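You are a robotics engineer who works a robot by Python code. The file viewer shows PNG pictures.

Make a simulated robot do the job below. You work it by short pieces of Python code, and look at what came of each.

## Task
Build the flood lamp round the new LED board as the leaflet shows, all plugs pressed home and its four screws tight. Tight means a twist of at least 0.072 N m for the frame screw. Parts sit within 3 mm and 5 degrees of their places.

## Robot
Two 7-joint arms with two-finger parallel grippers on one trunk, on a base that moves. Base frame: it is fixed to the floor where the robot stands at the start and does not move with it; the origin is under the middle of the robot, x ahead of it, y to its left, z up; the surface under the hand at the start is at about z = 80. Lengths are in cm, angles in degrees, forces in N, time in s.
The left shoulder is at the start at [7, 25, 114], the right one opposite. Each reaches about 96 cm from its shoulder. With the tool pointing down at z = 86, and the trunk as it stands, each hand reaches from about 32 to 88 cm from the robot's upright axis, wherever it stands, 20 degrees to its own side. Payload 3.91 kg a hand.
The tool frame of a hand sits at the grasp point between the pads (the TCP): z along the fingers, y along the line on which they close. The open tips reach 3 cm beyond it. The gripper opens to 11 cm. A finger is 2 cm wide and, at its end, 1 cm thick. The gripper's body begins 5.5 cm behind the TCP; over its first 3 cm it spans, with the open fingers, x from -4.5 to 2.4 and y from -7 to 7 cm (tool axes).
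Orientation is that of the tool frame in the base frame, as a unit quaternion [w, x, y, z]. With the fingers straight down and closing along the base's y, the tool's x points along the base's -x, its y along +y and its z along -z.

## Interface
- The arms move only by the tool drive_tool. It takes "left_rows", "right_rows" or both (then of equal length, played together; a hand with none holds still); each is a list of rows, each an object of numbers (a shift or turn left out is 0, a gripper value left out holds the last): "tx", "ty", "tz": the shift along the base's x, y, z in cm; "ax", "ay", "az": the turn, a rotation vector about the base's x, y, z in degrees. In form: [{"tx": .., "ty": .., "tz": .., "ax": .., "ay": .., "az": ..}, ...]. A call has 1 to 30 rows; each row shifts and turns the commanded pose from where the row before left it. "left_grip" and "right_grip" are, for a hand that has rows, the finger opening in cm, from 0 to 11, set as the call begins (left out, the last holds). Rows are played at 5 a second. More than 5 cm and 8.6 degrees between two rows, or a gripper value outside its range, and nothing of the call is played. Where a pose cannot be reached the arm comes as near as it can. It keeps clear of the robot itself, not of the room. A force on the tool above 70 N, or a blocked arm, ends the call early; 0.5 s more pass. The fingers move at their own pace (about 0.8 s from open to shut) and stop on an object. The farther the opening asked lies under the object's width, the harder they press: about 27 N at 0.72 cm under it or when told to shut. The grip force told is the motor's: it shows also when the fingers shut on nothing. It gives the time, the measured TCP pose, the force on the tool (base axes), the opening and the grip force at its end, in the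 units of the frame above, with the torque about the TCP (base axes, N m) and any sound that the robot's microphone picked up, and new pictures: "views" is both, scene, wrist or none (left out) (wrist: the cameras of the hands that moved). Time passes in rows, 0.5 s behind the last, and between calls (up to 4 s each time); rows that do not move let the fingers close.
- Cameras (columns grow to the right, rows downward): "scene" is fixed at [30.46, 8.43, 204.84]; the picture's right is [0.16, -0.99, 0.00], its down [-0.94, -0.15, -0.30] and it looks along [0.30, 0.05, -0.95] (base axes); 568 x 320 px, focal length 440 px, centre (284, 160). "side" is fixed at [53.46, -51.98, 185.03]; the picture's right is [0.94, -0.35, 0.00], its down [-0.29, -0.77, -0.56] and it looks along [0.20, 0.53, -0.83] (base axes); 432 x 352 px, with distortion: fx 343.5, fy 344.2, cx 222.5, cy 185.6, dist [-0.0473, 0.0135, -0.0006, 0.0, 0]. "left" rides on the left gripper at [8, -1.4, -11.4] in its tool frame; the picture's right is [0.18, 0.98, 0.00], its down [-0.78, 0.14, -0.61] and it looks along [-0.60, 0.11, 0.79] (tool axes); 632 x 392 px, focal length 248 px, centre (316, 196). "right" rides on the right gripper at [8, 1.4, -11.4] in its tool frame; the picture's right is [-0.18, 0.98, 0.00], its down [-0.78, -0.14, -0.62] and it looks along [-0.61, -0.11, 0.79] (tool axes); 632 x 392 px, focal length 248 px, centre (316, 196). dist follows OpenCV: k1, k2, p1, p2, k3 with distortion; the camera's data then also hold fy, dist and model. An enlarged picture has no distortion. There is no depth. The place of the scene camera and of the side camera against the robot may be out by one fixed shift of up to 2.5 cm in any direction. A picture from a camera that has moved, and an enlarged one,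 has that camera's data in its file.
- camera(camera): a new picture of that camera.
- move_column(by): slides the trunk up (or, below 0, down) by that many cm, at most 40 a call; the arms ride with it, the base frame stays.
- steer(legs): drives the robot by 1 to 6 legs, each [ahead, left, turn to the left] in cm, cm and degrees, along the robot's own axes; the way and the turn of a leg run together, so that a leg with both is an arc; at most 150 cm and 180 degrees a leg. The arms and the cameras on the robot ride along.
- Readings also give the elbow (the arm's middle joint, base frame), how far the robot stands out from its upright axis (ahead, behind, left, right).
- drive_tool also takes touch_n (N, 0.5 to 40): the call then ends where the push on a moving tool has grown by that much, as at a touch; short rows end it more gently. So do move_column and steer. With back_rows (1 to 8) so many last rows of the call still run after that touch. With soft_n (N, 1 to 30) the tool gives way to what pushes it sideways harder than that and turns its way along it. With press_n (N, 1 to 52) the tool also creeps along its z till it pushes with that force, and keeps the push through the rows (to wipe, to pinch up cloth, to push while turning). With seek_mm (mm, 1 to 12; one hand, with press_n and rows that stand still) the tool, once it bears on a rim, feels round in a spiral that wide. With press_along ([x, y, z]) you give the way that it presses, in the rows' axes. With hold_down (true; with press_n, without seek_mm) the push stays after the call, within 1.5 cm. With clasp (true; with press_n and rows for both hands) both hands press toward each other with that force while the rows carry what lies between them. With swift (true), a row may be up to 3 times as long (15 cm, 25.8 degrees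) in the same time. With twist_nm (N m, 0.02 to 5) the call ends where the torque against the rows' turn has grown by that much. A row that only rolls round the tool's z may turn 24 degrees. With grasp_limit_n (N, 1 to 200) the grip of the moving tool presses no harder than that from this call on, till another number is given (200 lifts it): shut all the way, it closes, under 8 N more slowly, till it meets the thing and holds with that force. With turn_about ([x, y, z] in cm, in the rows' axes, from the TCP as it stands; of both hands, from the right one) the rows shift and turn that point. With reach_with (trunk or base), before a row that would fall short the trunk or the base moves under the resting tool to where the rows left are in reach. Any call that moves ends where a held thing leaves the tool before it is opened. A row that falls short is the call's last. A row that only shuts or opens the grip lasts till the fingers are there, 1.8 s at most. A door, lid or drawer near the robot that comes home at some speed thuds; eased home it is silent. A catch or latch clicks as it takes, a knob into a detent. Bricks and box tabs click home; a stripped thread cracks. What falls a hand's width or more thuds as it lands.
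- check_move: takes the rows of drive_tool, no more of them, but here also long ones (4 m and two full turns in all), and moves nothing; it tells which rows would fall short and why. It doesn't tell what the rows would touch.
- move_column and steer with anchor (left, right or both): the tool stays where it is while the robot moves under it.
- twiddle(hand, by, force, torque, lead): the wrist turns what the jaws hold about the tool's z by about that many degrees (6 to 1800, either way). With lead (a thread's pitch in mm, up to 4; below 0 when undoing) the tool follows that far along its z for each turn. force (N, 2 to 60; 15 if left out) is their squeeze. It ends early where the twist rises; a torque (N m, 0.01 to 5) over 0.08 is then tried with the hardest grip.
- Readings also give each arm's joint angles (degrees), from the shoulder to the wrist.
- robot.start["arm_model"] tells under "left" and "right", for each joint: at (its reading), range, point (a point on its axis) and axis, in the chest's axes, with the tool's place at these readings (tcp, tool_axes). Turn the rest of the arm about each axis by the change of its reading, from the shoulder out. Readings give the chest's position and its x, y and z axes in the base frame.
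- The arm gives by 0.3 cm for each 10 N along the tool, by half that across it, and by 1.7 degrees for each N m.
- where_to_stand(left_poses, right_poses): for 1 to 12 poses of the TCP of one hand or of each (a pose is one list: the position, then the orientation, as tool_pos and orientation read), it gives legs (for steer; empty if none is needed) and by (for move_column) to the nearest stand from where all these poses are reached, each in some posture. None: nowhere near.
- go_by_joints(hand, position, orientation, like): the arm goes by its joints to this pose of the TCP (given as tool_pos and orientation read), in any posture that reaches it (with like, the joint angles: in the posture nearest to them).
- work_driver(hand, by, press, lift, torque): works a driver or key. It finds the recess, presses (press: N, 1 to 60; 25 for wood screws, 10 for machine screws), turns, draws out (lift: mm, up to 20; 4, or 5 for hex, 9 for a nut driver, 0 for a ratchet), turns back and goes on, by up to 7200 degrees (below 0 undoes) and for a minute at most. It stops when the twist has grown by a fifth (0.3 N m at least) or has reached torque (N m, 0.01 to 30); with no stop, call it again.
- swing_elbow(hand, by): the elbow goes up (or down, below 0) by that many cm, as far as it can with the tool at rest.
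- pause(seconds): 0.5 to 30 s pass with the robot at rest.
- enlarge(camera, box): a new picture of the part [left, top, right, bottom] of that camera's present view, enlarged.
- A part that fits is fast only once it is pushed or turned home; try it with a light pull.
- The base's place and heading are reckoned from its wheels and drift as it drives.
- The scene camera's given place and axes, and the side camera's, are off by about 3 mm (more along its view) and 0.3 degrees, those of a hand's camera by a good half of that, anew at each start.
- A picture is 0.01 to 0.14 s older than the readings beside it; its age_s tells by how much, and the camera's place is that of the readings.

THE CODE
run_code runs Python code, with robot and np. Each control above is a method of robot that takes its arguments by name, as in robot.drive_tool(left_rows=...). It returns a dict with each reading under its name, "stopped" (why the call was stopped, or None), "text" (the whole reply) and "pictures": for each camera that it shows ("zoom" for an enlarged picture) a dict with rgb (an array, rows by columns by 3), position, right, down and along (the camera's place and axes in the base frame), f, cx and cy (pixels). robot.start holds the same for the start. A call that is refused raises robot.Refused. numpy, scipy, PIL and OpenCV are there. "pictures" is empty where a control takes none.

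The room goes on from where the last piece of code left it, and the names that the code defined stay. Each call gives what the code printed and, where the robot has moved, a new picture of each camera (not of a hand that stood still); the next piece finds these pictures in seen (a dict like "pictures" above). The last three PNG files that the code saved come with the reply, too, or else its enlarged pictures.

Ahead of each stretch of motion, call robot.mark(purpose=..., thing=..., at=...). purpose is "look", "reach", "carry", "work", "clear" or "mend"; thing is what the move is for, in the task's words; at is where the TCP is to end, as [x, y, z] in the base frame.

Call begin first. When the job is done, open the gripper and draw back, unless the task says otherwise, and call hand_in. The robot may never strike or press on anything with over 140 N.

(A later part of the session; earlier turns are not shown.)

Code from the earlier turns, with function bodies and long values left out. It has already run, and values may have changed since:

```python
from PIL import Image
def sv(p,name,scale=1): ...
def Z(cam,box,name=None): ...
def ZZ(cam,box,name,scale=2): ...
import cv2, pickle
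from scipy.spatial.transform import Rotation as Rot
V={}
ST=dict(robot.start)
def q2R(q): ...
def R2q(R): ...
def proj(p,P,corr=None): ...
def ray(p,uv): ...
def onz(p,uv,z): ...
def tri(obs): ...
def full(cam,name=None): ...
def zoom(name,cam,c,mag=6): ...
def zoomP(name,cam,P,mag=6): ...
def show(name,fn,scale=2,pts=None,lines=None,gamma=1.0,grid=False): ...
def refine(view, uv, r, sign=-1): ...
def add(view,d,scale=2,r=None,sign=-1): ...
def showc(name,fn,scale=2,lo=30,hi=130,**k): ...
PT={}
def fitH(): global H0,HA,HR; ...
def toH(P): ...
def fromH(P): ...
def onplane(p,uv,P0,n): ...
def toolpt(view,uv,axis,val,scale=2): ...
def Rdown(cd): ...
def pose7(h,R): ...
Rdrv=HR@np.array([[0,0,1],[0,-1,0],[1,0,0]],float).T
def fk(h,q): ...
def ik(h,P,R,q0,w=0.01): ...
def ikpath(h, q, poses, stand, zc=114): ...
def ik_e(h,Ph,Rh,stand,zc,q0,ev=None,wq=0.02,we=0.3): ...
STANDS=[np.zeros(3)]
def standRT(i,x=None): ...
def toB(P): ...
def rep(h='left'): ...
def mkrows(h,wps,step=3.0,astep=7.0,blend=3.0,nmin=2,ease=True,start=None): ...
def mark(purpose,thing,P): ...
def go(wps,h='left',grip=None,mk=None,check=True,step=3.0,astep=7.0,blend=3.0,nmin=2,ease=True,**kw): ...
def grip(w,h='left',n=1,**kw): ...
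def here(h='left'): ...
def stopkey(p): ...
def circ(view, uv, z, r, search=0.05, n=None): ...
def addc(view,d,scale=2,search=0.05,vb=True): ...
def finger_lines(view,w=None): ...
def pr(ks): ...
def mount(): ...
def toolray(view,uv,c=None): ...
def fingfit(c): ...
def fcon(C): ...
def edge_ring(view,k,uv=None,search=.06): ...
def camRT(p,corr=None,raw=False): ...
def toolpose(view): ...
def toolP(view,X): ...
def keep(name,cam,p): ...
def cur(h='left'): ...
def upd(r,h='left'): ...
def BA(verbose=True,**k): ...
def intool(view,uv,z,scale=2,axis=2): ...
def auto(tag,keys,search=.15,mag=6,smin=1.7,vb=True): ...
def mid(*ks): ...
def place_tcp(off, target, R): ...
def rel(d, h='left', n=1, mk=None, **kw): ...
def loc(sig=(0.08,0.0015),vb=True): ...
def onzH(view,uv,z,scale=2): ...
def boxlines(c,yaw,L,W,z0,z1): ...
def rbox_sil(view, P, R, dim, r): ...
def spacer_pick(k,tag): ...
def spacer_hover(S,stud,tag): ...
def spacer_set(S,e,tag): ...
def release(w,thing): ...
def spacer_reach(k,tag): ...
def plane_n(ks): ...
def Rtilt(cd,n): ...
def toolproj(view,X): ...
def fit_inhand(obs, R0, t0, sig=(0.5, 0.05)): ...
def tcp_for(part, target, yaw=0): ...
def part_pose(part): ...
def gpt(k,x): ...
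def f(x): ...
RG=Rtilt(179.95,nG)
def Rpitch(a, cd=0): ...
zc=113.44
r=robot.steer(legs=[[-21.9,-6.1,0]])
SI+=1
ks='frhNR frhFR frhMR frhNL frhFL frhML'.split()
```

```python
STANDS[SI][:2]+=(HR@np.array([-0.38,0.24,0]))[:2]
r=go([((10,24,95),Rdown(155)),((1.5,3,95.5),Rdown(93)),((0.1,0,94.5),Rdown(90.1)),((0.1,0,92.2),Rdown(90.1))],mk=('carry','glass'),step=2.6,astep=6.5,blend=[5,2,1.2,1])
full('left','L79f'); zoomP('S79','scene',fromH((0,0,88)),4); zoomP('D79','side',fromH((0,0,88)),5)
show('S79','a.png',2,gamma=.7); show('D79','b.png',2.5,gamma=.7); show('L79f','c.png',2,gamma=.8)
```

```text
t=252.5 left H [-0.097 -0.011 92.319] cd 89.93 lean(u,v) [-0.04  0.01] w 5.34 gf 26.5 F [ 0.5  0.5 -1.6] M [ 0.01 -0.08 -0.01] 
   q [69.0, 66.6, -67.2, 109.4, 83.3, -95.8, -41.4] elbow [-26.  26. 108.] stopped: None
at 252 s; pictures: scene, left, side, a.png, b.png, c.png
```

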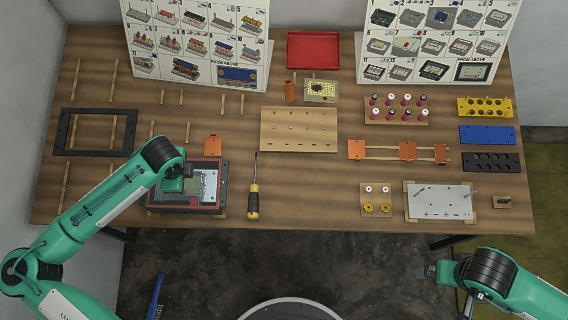

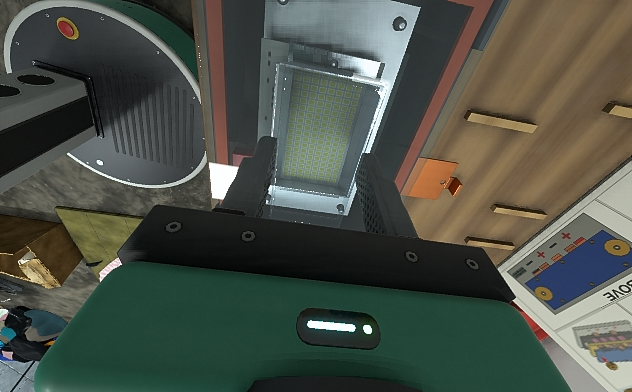

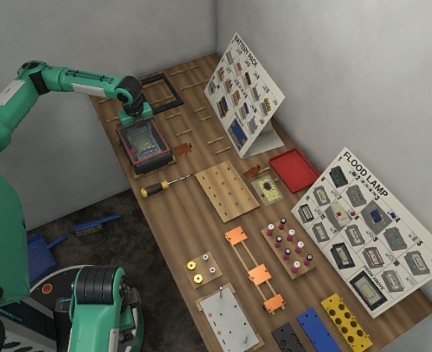

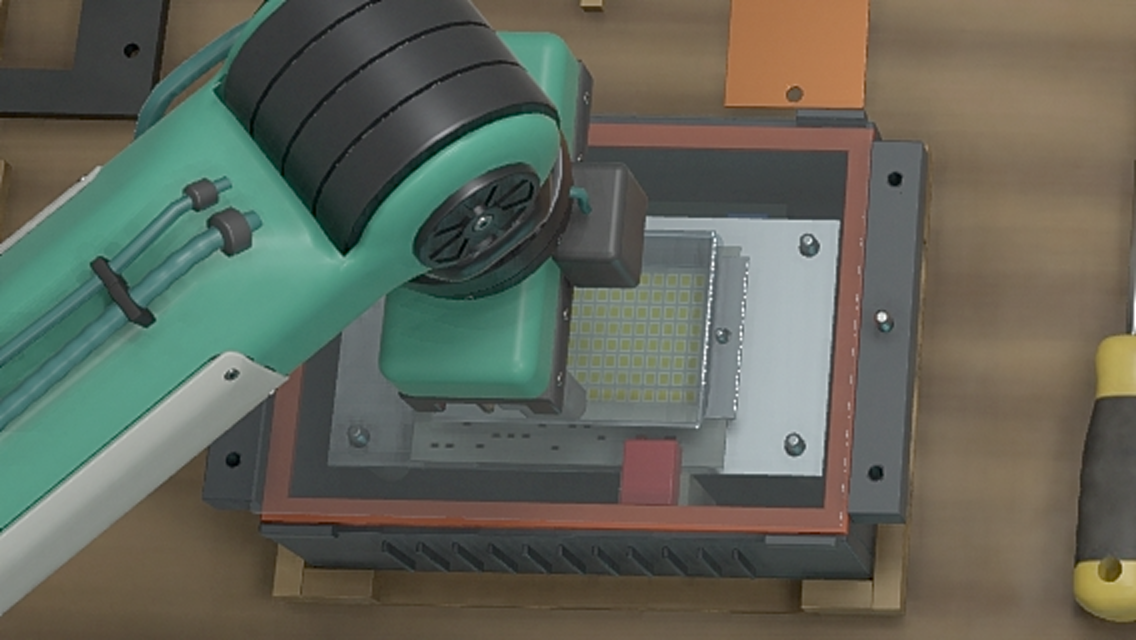

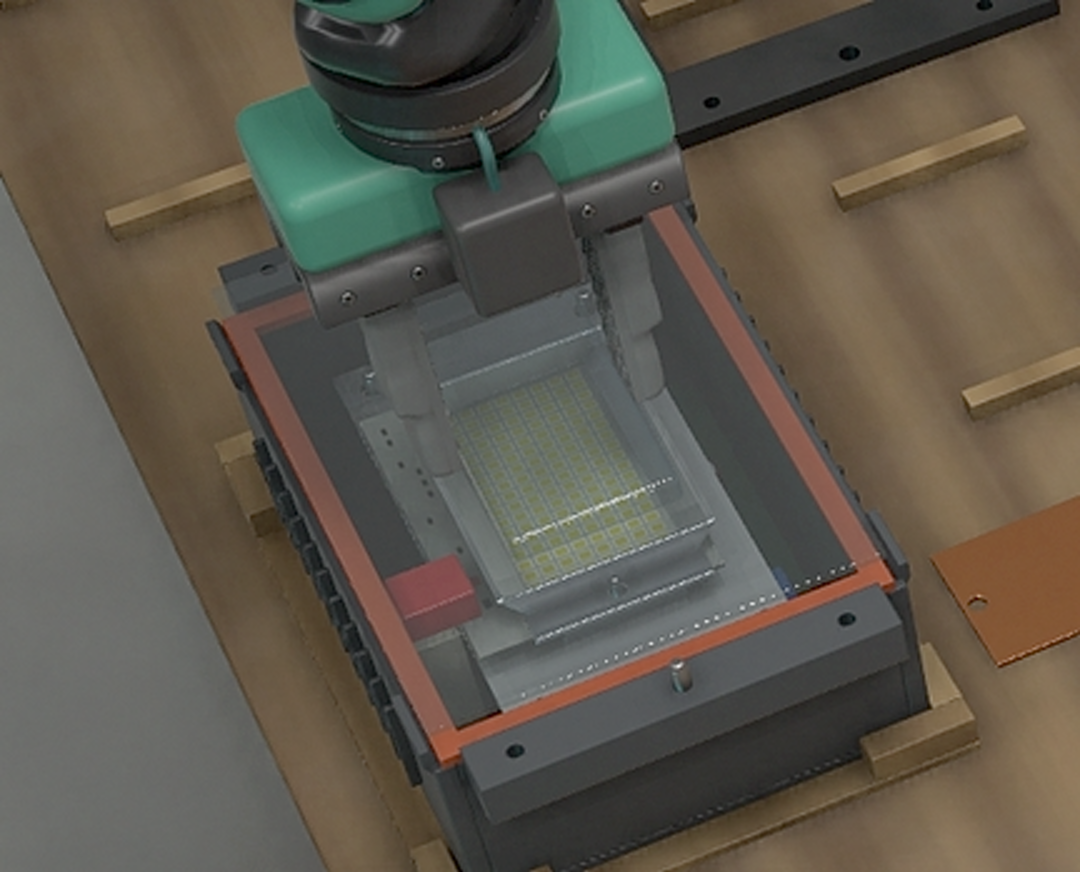

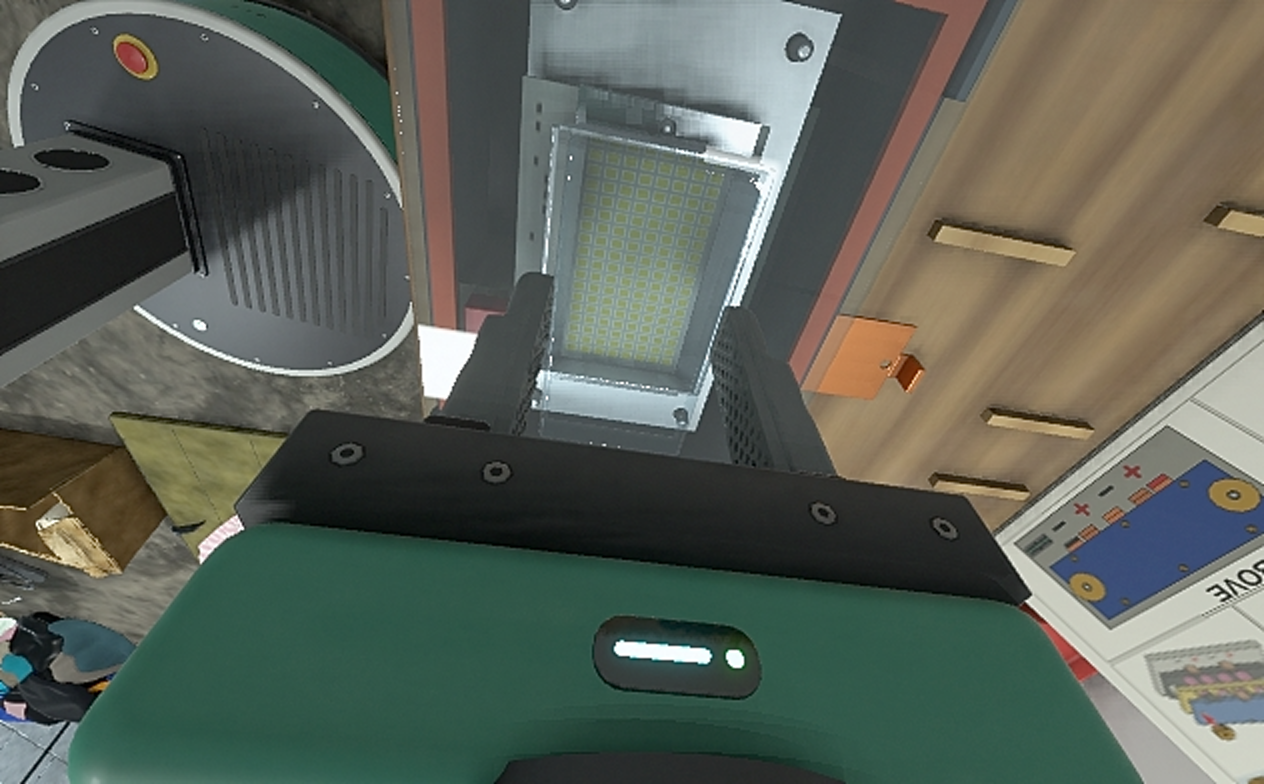

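```python
def tiles(specs,fn,half=90,sc=2,gamma=.7,lines=None,cols=3):
    T=[]; info=[]
    for nm,cam,Ph in specs:
        zoomP(nm,cam,fromH(Ph),8); p=V[nm]; uv=proj(p,fromH(Ph)); 
        im=(255*(p['rgb']/255.)**gamma).astype('uint8'); H_,W_=im.shape[:2]
        x0=int(np.clip(uv[0]-half,0,W_-2*half)); y0=int(np.clip(uv[1]-half,0,H_-2*half))
        t=cv2.resize(im[y0:y0+2*half,x0:x0+2*half],None,fx=sc,fy=sc,interpolation=cv2.INTER_CUBIC)
        if lines is not None:
            for L in lines:
                q=(proj(p,np.array(L,float))-[x0,y0])*sc-.5; cv2.polylines(t,[(q*16).astype(np.int32)],False,(0,255,255),1,cv2.LINE_AA,4)
        cv2.putText(t,nm,(4,14),0,.5,(255,255,0),1); T.append(t); info.append((nm,x0,y0))
    while len(T)%cols: T.append(np.zeros_like(T[0]))
    Image.fromarray(np.vstack([np.hstack(T[i:i+cols]) for i in range(0,len(T),cols)])).save(fn)
    TI.update(info=info,half=half,sc=sc,cols=cols)
TI={}
def tuv(X,Y):
    w=2*TI['half']*TI['sc']; i=int(Y//w)*TI['cols']+int(X//w); nm,x0,y0=TI['info'][i]; return nm,np.array([x0+(X%w)/TI['sc'],y0+(Y%w)/TI['sc']])
sp=[('S79NL','scene',(-7.1,9.9,89.2)),('S79NR','scene',(-7.1,-9.9,89.2)),('S79FR','scene',(7.1,-9.9,89.2)),('D79NL','side',(-7.1,9.9,89.2)),('D79NR','side',(-7.1,-9.9,89.2)),('D79FR','side',(7.1,-9.9,89.2))]
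tiles(sp,'a.png',half=70,sc=3)
```

```text
at 252 s; pictures: a.png
```

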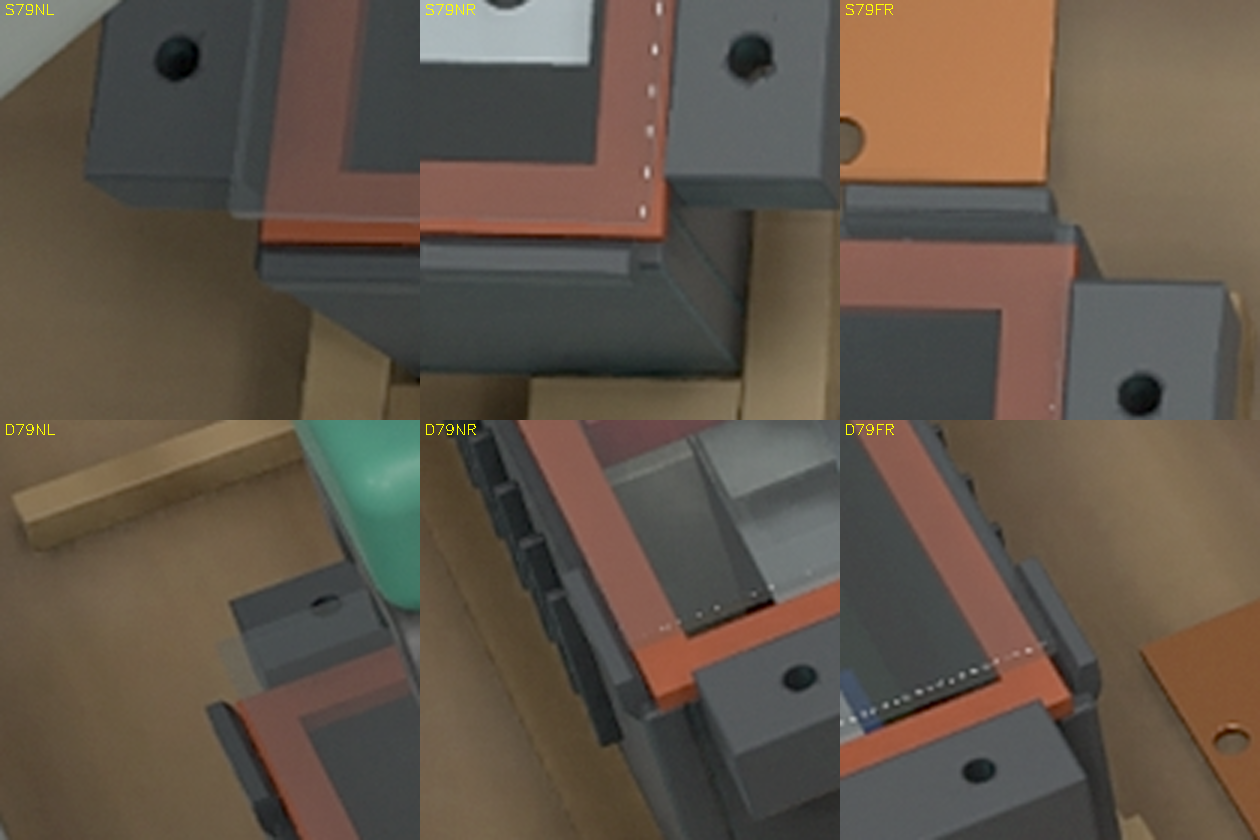

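```python
def tt(*ps):
    P,e=tri([tuv(*p) for p in ps]); return toH(P).round(2),e.round(2)
def tz(p,z):
    n,uv=tuv(*p); return toH(onz(V[n],uv,z)).round(2)
print('NL',tt((229,214),(214,643)),'NR',tt((648,224),(633,647)),'FR',tt((1069,222),(1052,645)))
print('holes',tt((176,59),(325,602)),tt((750,56),(799,678)),tt((1140,394),(979,771)))
for z in(89.2,):print(tz((229,214),z),tz((648,224),z),tz((1069,222),z),'|',tz((214,643),z),tz((633,647),z),tz((1052,645),z))
print('gasket',tz((261,241),87.6),tz((662,237),87.6),tz((1077,243),87.6))
print('tabs',tz((630,249),87.95),tz((1048,209),87.95),tz((262,250),87.95))
print('ledge',tz((668,177),87.95),tz((1073,283),87.95))
for uv in [(385,0),(420,410),(1020,0),(835,325)]: print(uv,intool('L79f',uv,3.05).round(2))
```

```text
NL (array([-7.13,  9.7 , 89.15]), array([0.01, 0.01])) NR (array([ -7.2 , -10.04,  89.01]), array([0.01, 0.01])) FR (array([  7.  , -10.11,  89.17]), array([0., 0.]))
holes (array([-5.15, 10.87, 88.07]), array([0., 0.])) (array([ -5.09, -10.91,  87.99]), array([0.02, 0.02])) (array([  5.3 , -10.88,  87.96]), array([0.02, 0.02]))
[-7.13  9.69 89.2 ] [ -7.25 -10.08  89.2 ] [  6.99 -10.12  89.2 ] | [-7.14  9.64 89.2 ] [ -7.21 -10.2   89.2 ] [  6.99 -10.14  89.2 ]
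gasket [-7.11  9.82 87.6 ] [-7.08 -9.99 87.6 ] [ 7.25 -9.97 87.6 ]
tabs [-7.29 -9.7  87.95] [ 7.55 -9.66 87.95] [-7.28  9.68 87.95]
ledge [ -6.47 -10.07  87.95] [  6.65 -10.01  87.95]
(385, 0) [ 7.06 -7.13  3.05]
(420, 410) [-5.37 -7.29  3.05]
(1020, 0) [9.68 7.07 3.05]
(835, 325) [0.97 6.57 3.05]
at 252 s; pictures: none, as the robot has not moved
```

```python
P=here()
r=go([(P+[0.19,0.22,-0.5],Rdown(90.27)),(P+[0.19,0.22,-1.65],Rdown(90.27))],mk=('carry','glass'),step=.3,blend=.1,touch_n=3.5)
sp=[('S80NL','scene',(-7.1,9.9,88)),('S80NR','scene',(-7.1,-9.9,88)),('S80FR','scene',(7.1,-9.9,88)),('D80NL','side',(-7.1,9.9,88)),('D80NR','side',(-7.1,-9.9,88)),('D80FR','side',(7.1,-9.9,88))]
tiles(sp,'a.png',half=70,sc=3)
```

```text
extra: {'stopped in row 7 (left hand)': "the force on the tool changed by as much as was asked; the commanded pose now lies on the row's line, as far along as the tool got"}
t=254.4 left H [ 0.091  0.231 91.194] cd 90.42 lean(u,v) [-0.12 -0.05] w 5.34 gf 27.4 F [ 0.3  0.6 -1. ] M [-0.02 -0.02 -0.04] 
   q [67.9, 66.6, -67.5, 108.7, 82.4, -94.6, -41.5] elbow [-26.  26. 107.] stopped: stopped in row 7 (left hand): the force on the tool changed by as much as was asked; the commanded pose now lies on the row's line, as far along as the tool got
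at 254 s; pictures: scene, left, side, a.png
```

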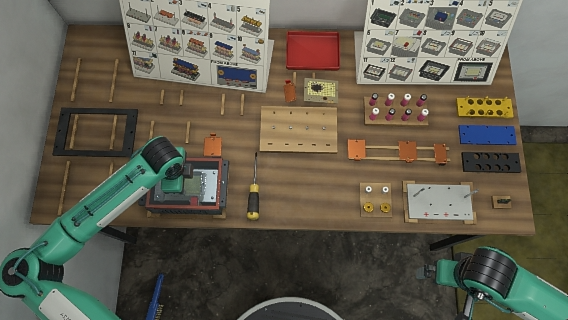

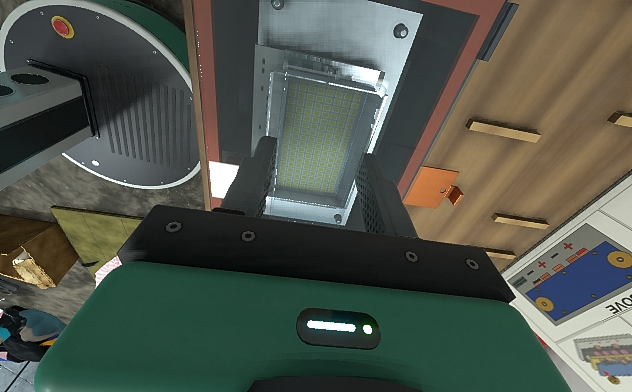

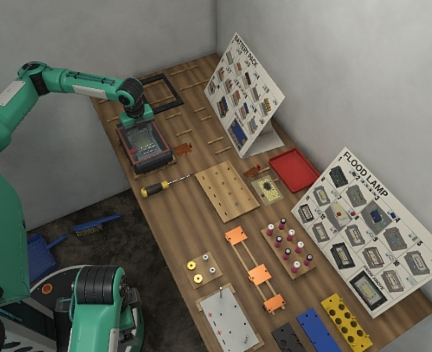

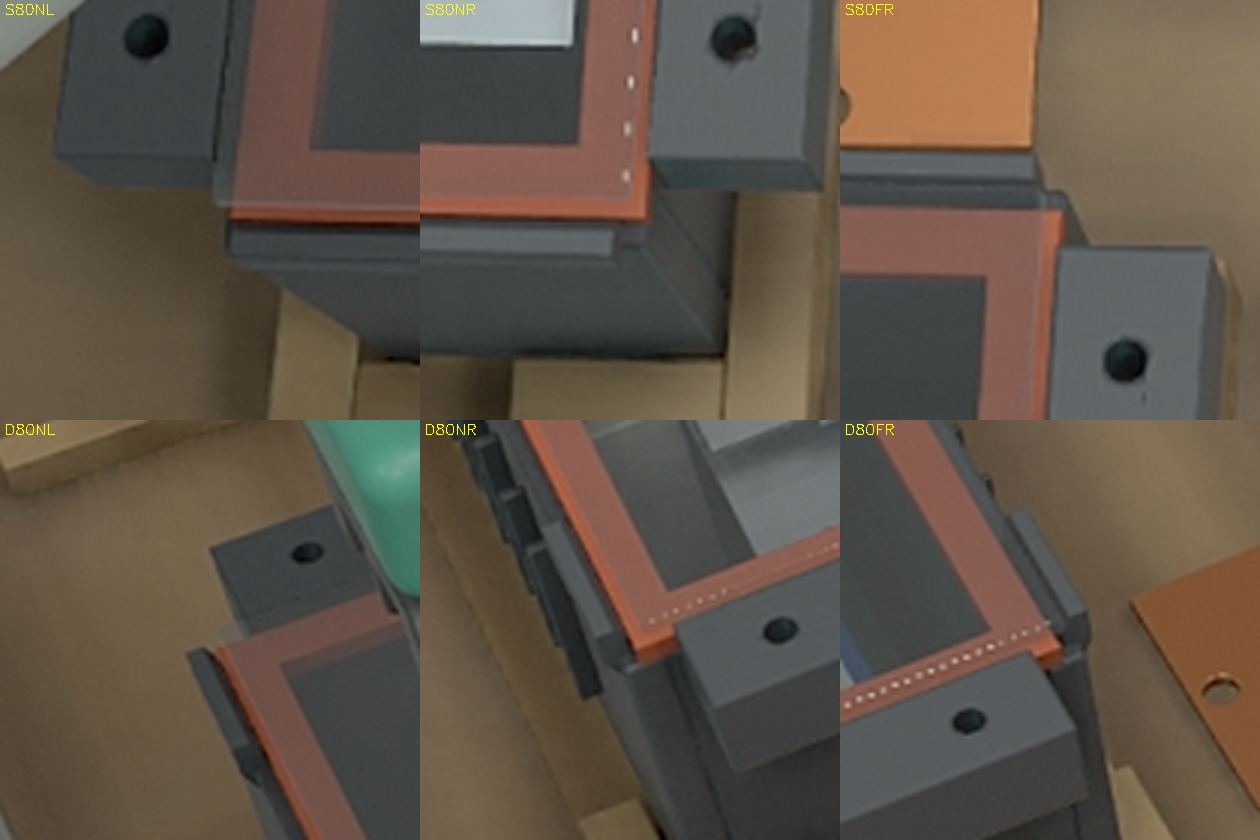

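```python
print('NL',tt((214,204),(216,635)),'NR',tt((629,202),(640,629)),'FR',tt((1046,192),(1056,622)))
print('holes',tt((146,36),(307,552)),tt((733,38),(780,630)),tt((1124,360),(968,720)))
print('gasket',tt((231,217),(216,649)),tt((646,216),(643,655)),tt((1063,211),(1063,646)))
print('ledge',tz((213,156),87.97),tz((651,158),87.97),tz((1058,248),87.97))
for z in(88.05,):print(tz((214,204),z),tz((629,202),z),tz((1046,192),z))
zoomP('D80','side',fromH((0,5,88)),6); show('D80','b.png',2.5,gamma=.6)
```

```text
NL (array([-7.02,  9.93, 87.85]), array([0.03, 0.03])) NR (array([-6.95, -9.84, 87.92]), array([0.01, 0.01])) FR (array([ 7.24, -9.86, 88.17]), array([0.03, 0.03]))
holes (array([-5.13, 10.89, 87.98]), array([0.01, 0.01])) (array([ -5.09, -10.9 ,  87.98]), array([0.01, 0.01])) (array([  5.3 , -10.86,  87.97]), array([0.02, 0.02]))
gasket (array([-7.12,  9.77, 87.71]), array([0.01, 0.01])) (array([-7.04, -9.98, 87.5 ]), array([0., 0.])) (array([  7.2 , -10.  ,  87.72]), array([0.01, 0.01]))
ledge [-6.47  9.98 87.97] [ -6.47 -10.07  87.97] [  6.65 -10.01  87.97]
[-7.03  9.88 88.05] [-6.99 -9.87 88.05] [ 7.31 -9.84 88.05]
at 254 s; pictures: b.png
```

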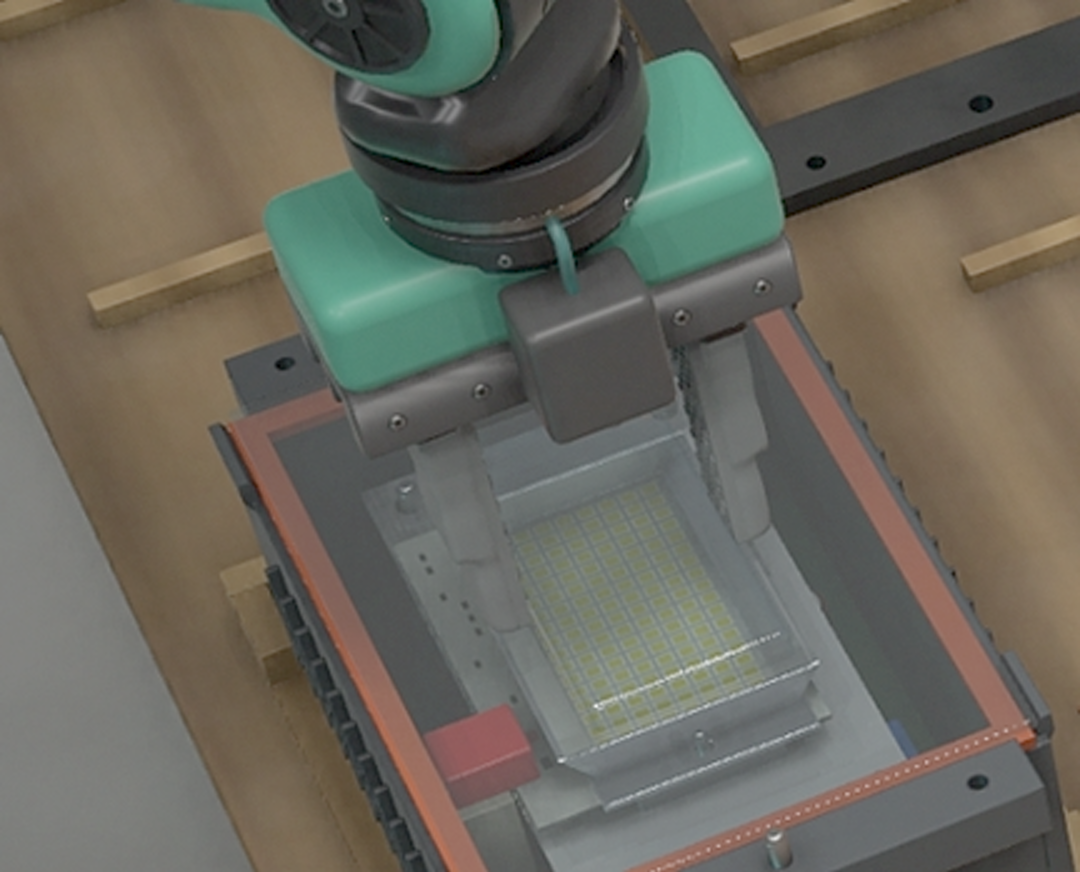

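```python
r=rel([(0,-0.05,-0.2)],n=2,mk=('carry','glass'),touch_n=5)
release(6.6,'glass')
r=rel([(0,0,2.0),(1,2,4)],n=[2,2],mk=('clear','glass'))
sp=[('S81NL','scene',(-7.1,9.9,88)),('S81NR','scene',(-7.1,-9.9,88)),('S81FR','scene',(7.1,-9.9,88)),('D81NL','side',(-7.1,9.9,88)),('D81NR','side',(-7.1,-9.9,88)),('D81FR','side',(7.1,-9.9,88))]
tiles(sp,'a.png',half=70,sc=3)
full('left','L81f'); show('L81f','b.png',2,gamma=.8)
```

```text
t=255.0 left H [ 0.139  0.183 91.184] cd 90.40 lean(u,v) [-0.35  0.04] w 5.34 gf 27.0 F [-0.2  0.9  2.1] M [ 0.07 -0.09  0.  ] 
   q [67.9, 66.5, -67.5, 108.6, 82.5, -94.8, -41.6] elbow [-26.  26. 108.] stopped: None
  extra: {'left_mean force': [-0.07, 0.12, -0.36], 'right_mean force': [-0.13, -0.1, 0.18]}
t=256.1 left H [ 0.14   0.171 91.193] cd 90.39 lean(u,v) [-0.38 -0.04] w 6.67 gf 0.1 F [-0.5  0.1 -0.3] M [-0.04  0.02 -0.02] 
   q [67.9, 66.5, -67.5, 108.6, 82.6, -94.8, -41.6] elbow [-26.  26. 108.] stopped: None
t=257.3 left H [ 1.041  2.264 97.024] cd 90.45 lean(u,v) [0.06 0.01] w 6.67 gf 0.0 F [ 0.1 -0.7 -0.2] M [0. 0. 0.] 
   q [72.4, 67.4, -64.1, 106.5, 86.1, -100.9, -44.5] elbow [-26.  27. 109.] stopped: None
at 257 s; pictures: scene, left, side, a.png, b.png
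```

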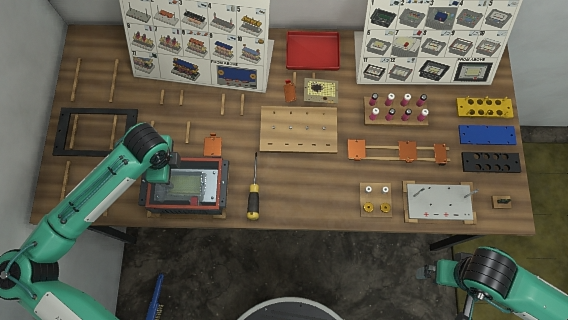

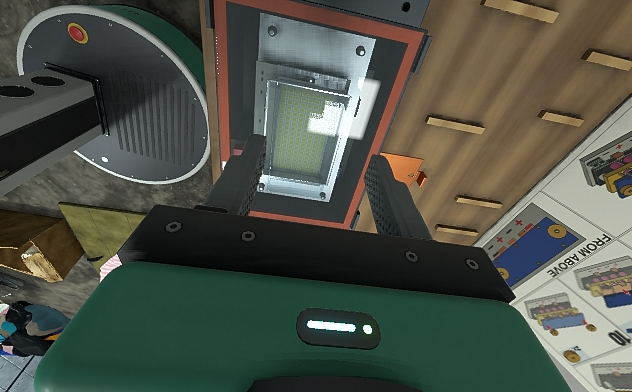

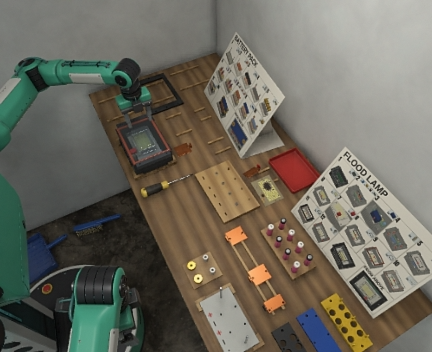

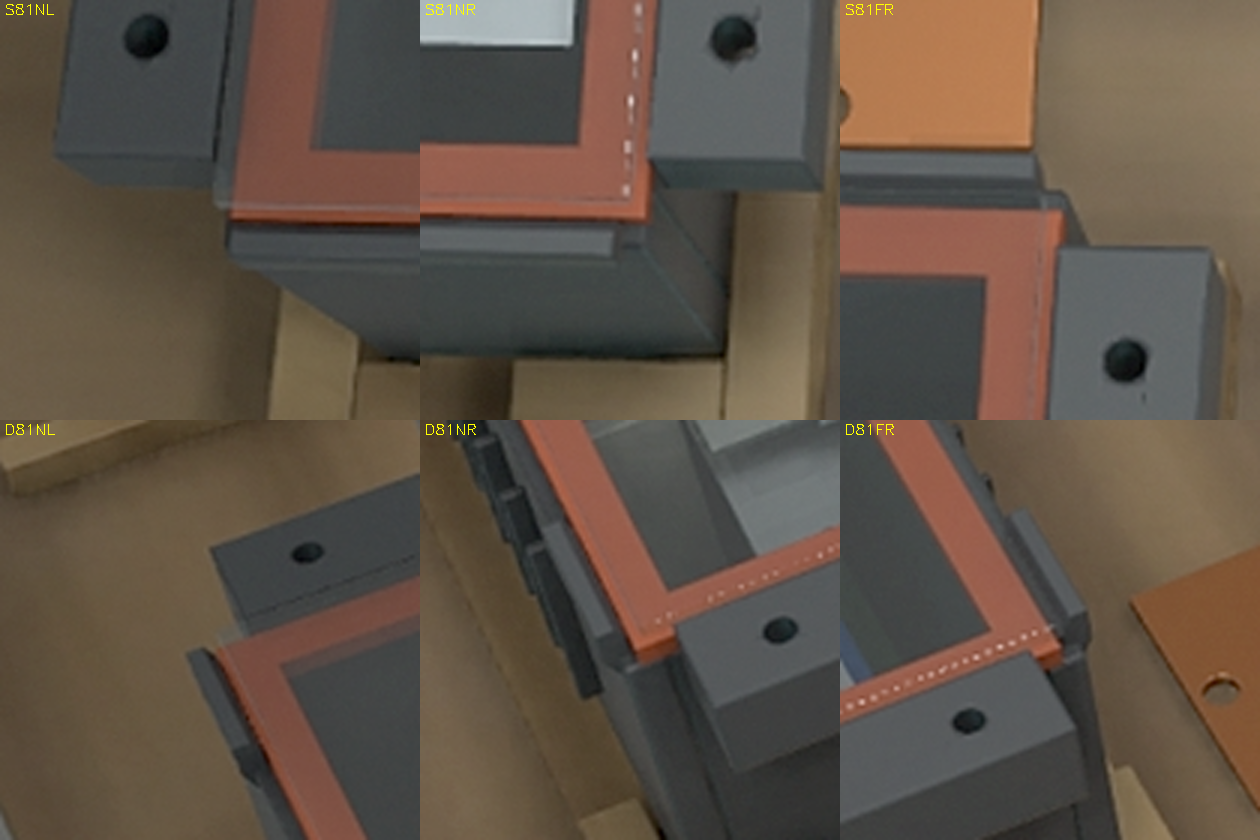

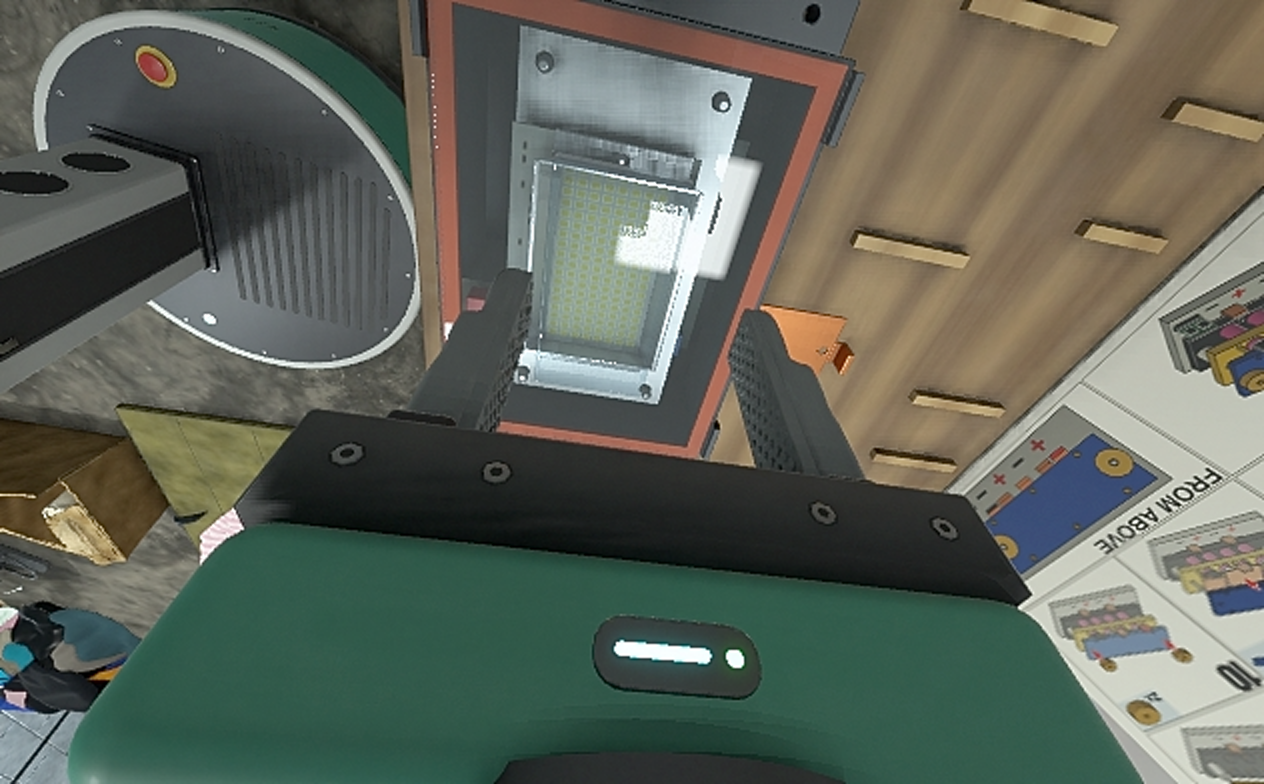

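```python
print('NL',tt((214,206),(216,636)),'NR',tt((628,199),(641,628)),'FR',tt((1045,194),(1056,626)))
zoom('L81a','left',(400,30),6); show('L81a','a.png',2,gamma=.6)
zoom('L81b','left',(235,30),6); show('L81b','b.png',2,gamma=.6)
zoomP('D81','side',fromH((0,5,88)),6); show('D81','c.png',2.5,gamma=.6)
auto('L81','sFL tFL tNL tFR tNR',search=.3)
```

```text
NL (array([-7.03,  9.94, 87.82]), array([0.02, 0.02])) NR (array([-6.93, -9.83, 87.92]), array([0., 0.])) FR (array([ 7.24, -9.84, 88.06]), array([0.04, 0.04]))
sFL 0.01,0.23 r0.26 s2.3; tFL 0.05,0.23 r0.13 s2.8; tNL 0.02,0.22 r0.12 s1.8; tFR -0.01,0.27 r0.15 s2.1; tNR 0.02,0.23 r0.15 s2.7
at 257 s; pictures: a.png, b.png, c.png
```

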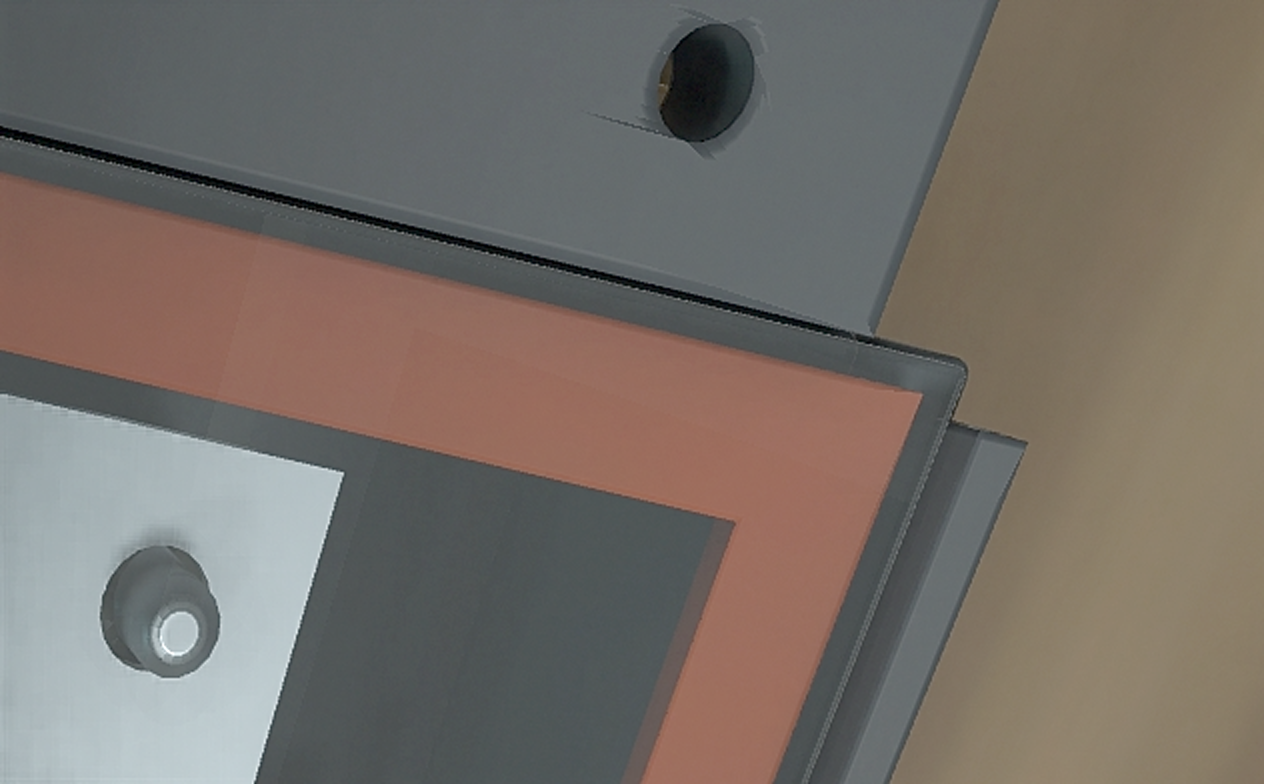

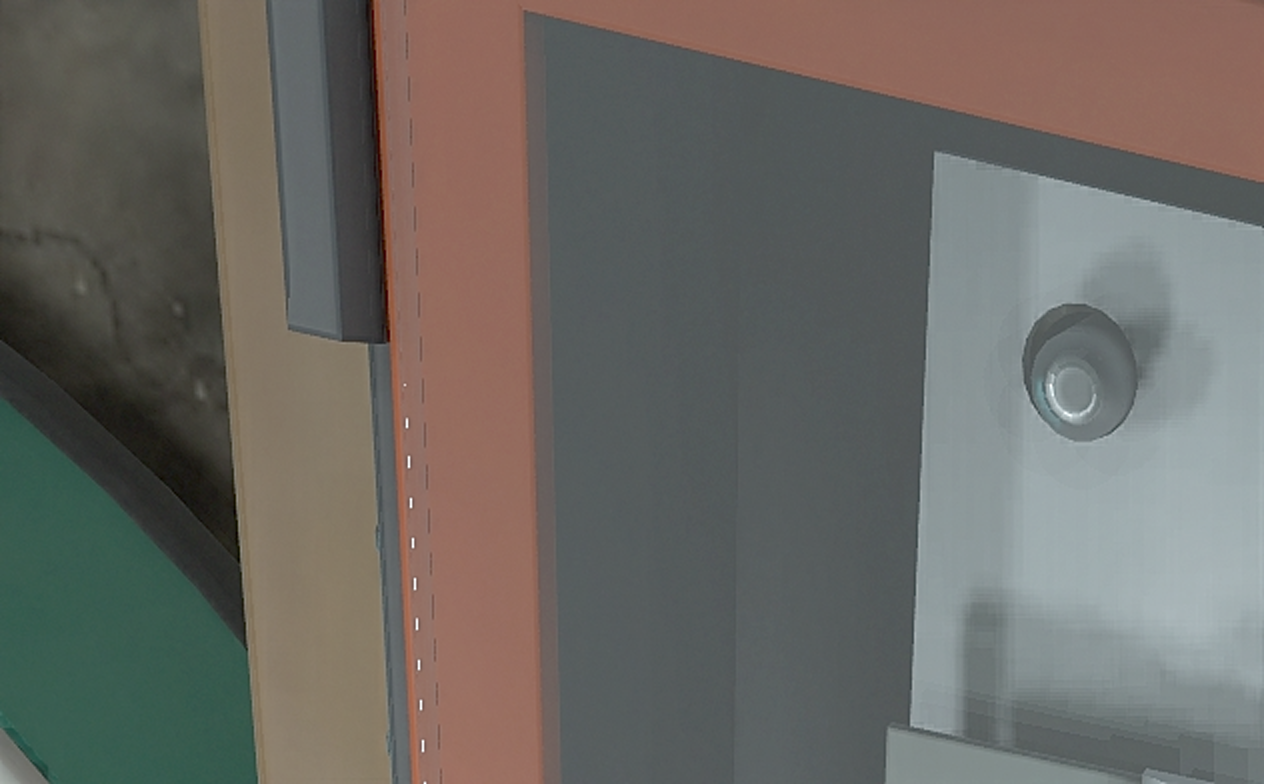

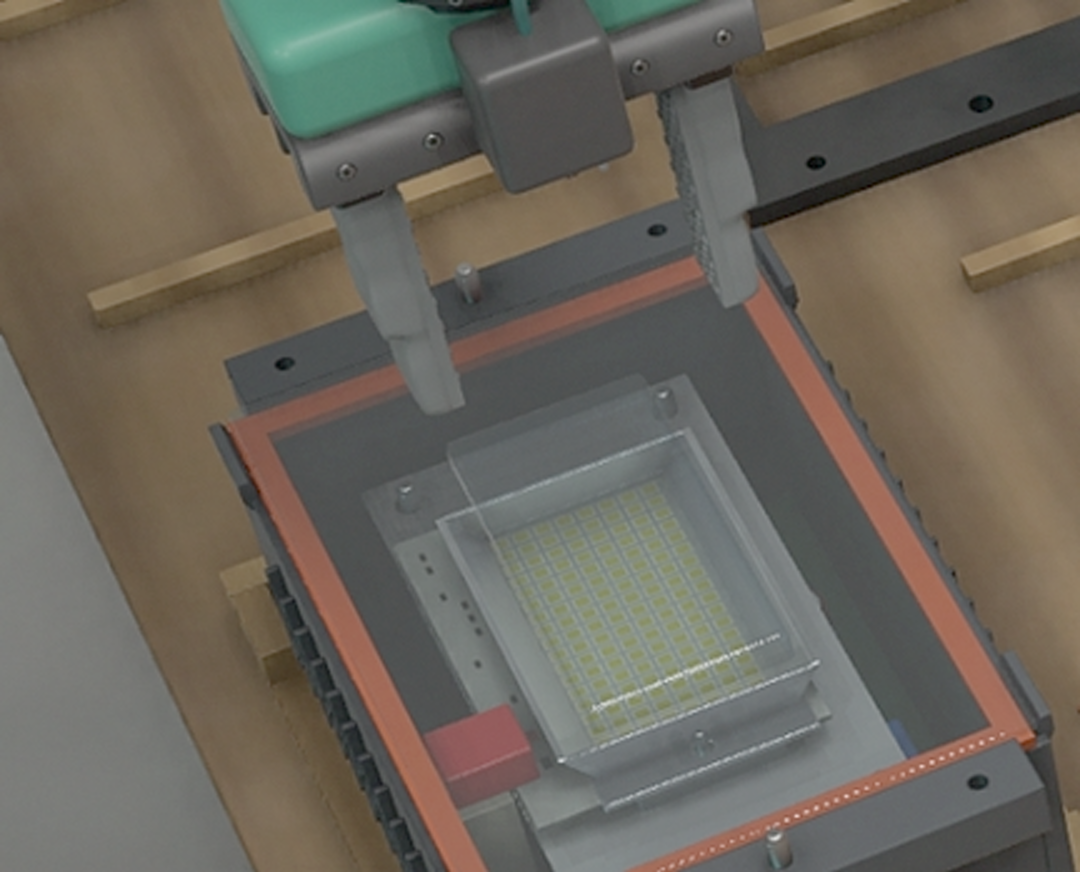

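```python
STANDS[SI][:2]+=(HR@np.array([-0.02,-0.23,0]))[:2]; rep()
r=go([((8,22,96),Rdown(90)),((10.2,29.9,91.5),Rdown(90))],grip=3.6,mk=('reach','frame'),step=3.0,blend=5)
auto('L82','frhNR frhFR frhMR frhNL frhFL frhML',search=.4)
full('left','L82f'); ks='frhNR frhFR frhMR frhNL frhFL frhML frFL frFR frNR frNL friFL friFR friNL friNR'.split()
show('L82f','a.png',2,pts=[PT[k] for k in ks],gamma=.8)
for k in ks: print(k,toH(PT[k]).round(2))
```

```text
t=257.3 left H [ 1.021  2.034 97.024] cd 90.45 lean(u,v) [0.06 0.01] w 6.67 gf 0.0 F [ 0.1 -0.7 -0.2] M [0. 0. 0.] 
   q [72.4, 67.4, -64.1, 106.5, 86.1, -100.9, -44.5] elbow [-26.  27. 109.] stopped: None
t=260.3 left H [10.364 29.962 91.292] cd 89.83 lean(u,v) [-0.14 -0.32] w 3.56 gf 0.0 F [ 0.4 -0.2  0.3] M [-0.01  0.    0.01] 
   q [71.0, 67.8, -64.2, 59.5, 80.1, -93.3, -92.4] elbow [-27.  27. 109.] stopped: None
frhNR -0.05,0.03 r0.29 s3.4; frhFR -0.05,-0.08 r0.29 s3.1; frhMR(X) -0.25,-0.37 r0.39 s0.8
frhNR [11.85 18.97 80.73]
frhFR [22.28 19.   80.68]
frhMR [17.07 19.   80.68]
frhNL [11.87 40.84 80.68]
frhFL [22.28 40.86 80.67]
frhML [17.06 40.84 80.69]
frFL [24.78 41.74 80.61]
frFR [24.77 18.14 80.6 ]
frNR [ 9.34 17.94 80.91]
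frNL [ 9.39 41.7  80.66]
friFL [23.08 38.74 80.62]
friFR [23.05 21.11 80.68]
friNL [11.07 38.64 80.76]
friNR [11.03 20.98 80.84]
at 260 s; pictures: scene, left, side, a.png
```

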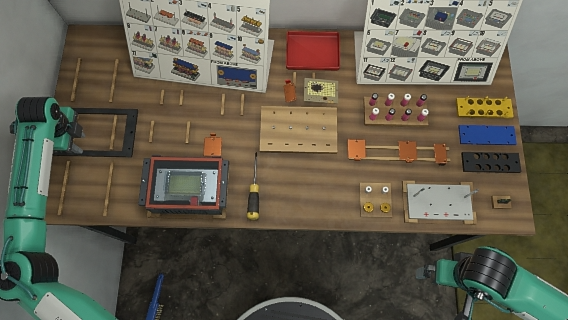

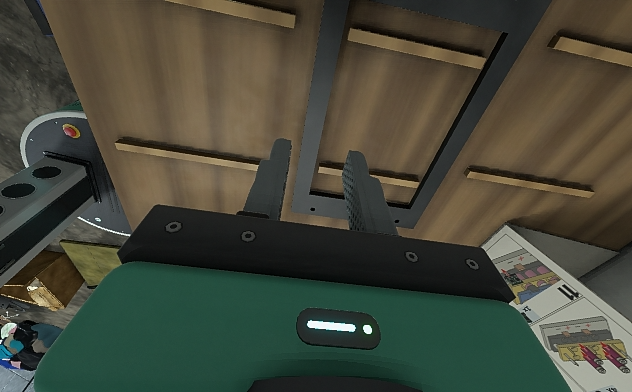

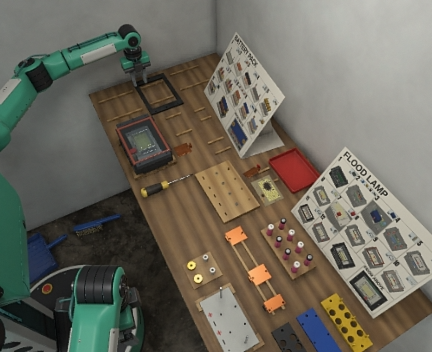

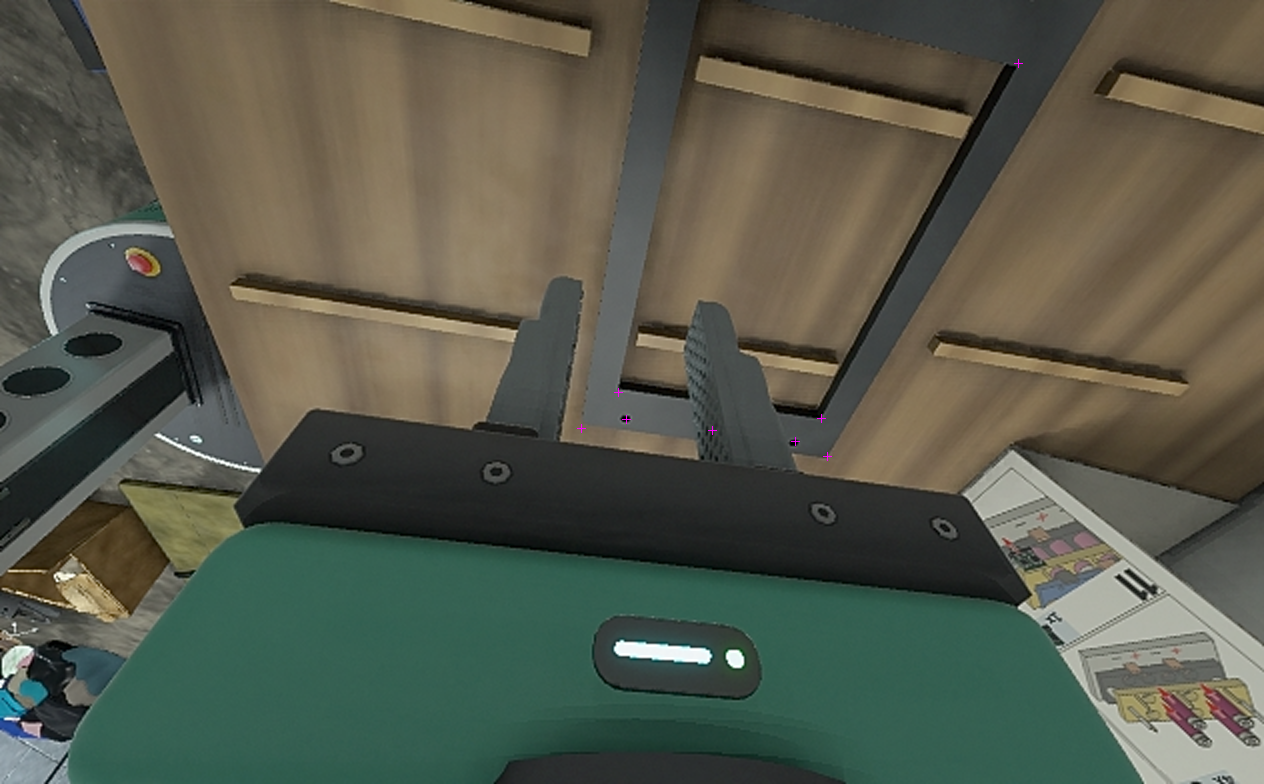

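```python
loc()
r=go([((10.2,29.92,84.3),Rdown(90)),((10.2,29.92,83.12),Rdown(90))],mk=('reach','frame'),step=1.5,blend=.3,touch_n=4)
mark('reach','frame',cur()[0]); grip(0)
full('left','L83f'); show('L83f','a.png',2,gamma=.8)
```

```text
loc n 2 adj [0.03  0.025 0.018] [-0.    0.04  0.09] rms 1.09
t=264.0 left H [10.023 29.732 83.149] cd 89.90 lean(u,v) [0.16 0.13] w 3.56 gf 0.0 F [-0.1 -0.2 -0.1] M [ 0.01 -0.02 -0.01] 
   q [65.5, 67.3, -68.7, 58.8, 82.7, -83.5, -92.0] elbow [-27.  26. 107.] stopped: None
  extra: {'left_mean force': [0.08, 0.08, 0.13], 'right_mean force': [0.01, 0.07, -0.39]}
t=264.6 left H [ 9.882 29.681 83.199] cd 89.92 lean(u,v) [0.15 0.13] w 1.6 gf 26.6 F [-0.3  1.3 -0.6] M [-0.07  0.12  0.01] 
   q [65.3, 67.4, -68.7, 59.1, 82.7, -83.4, -91.9] elbow [-27.  26. 107.] stopped: None
at 265 s; pictures: scene, left, side, a.png
```

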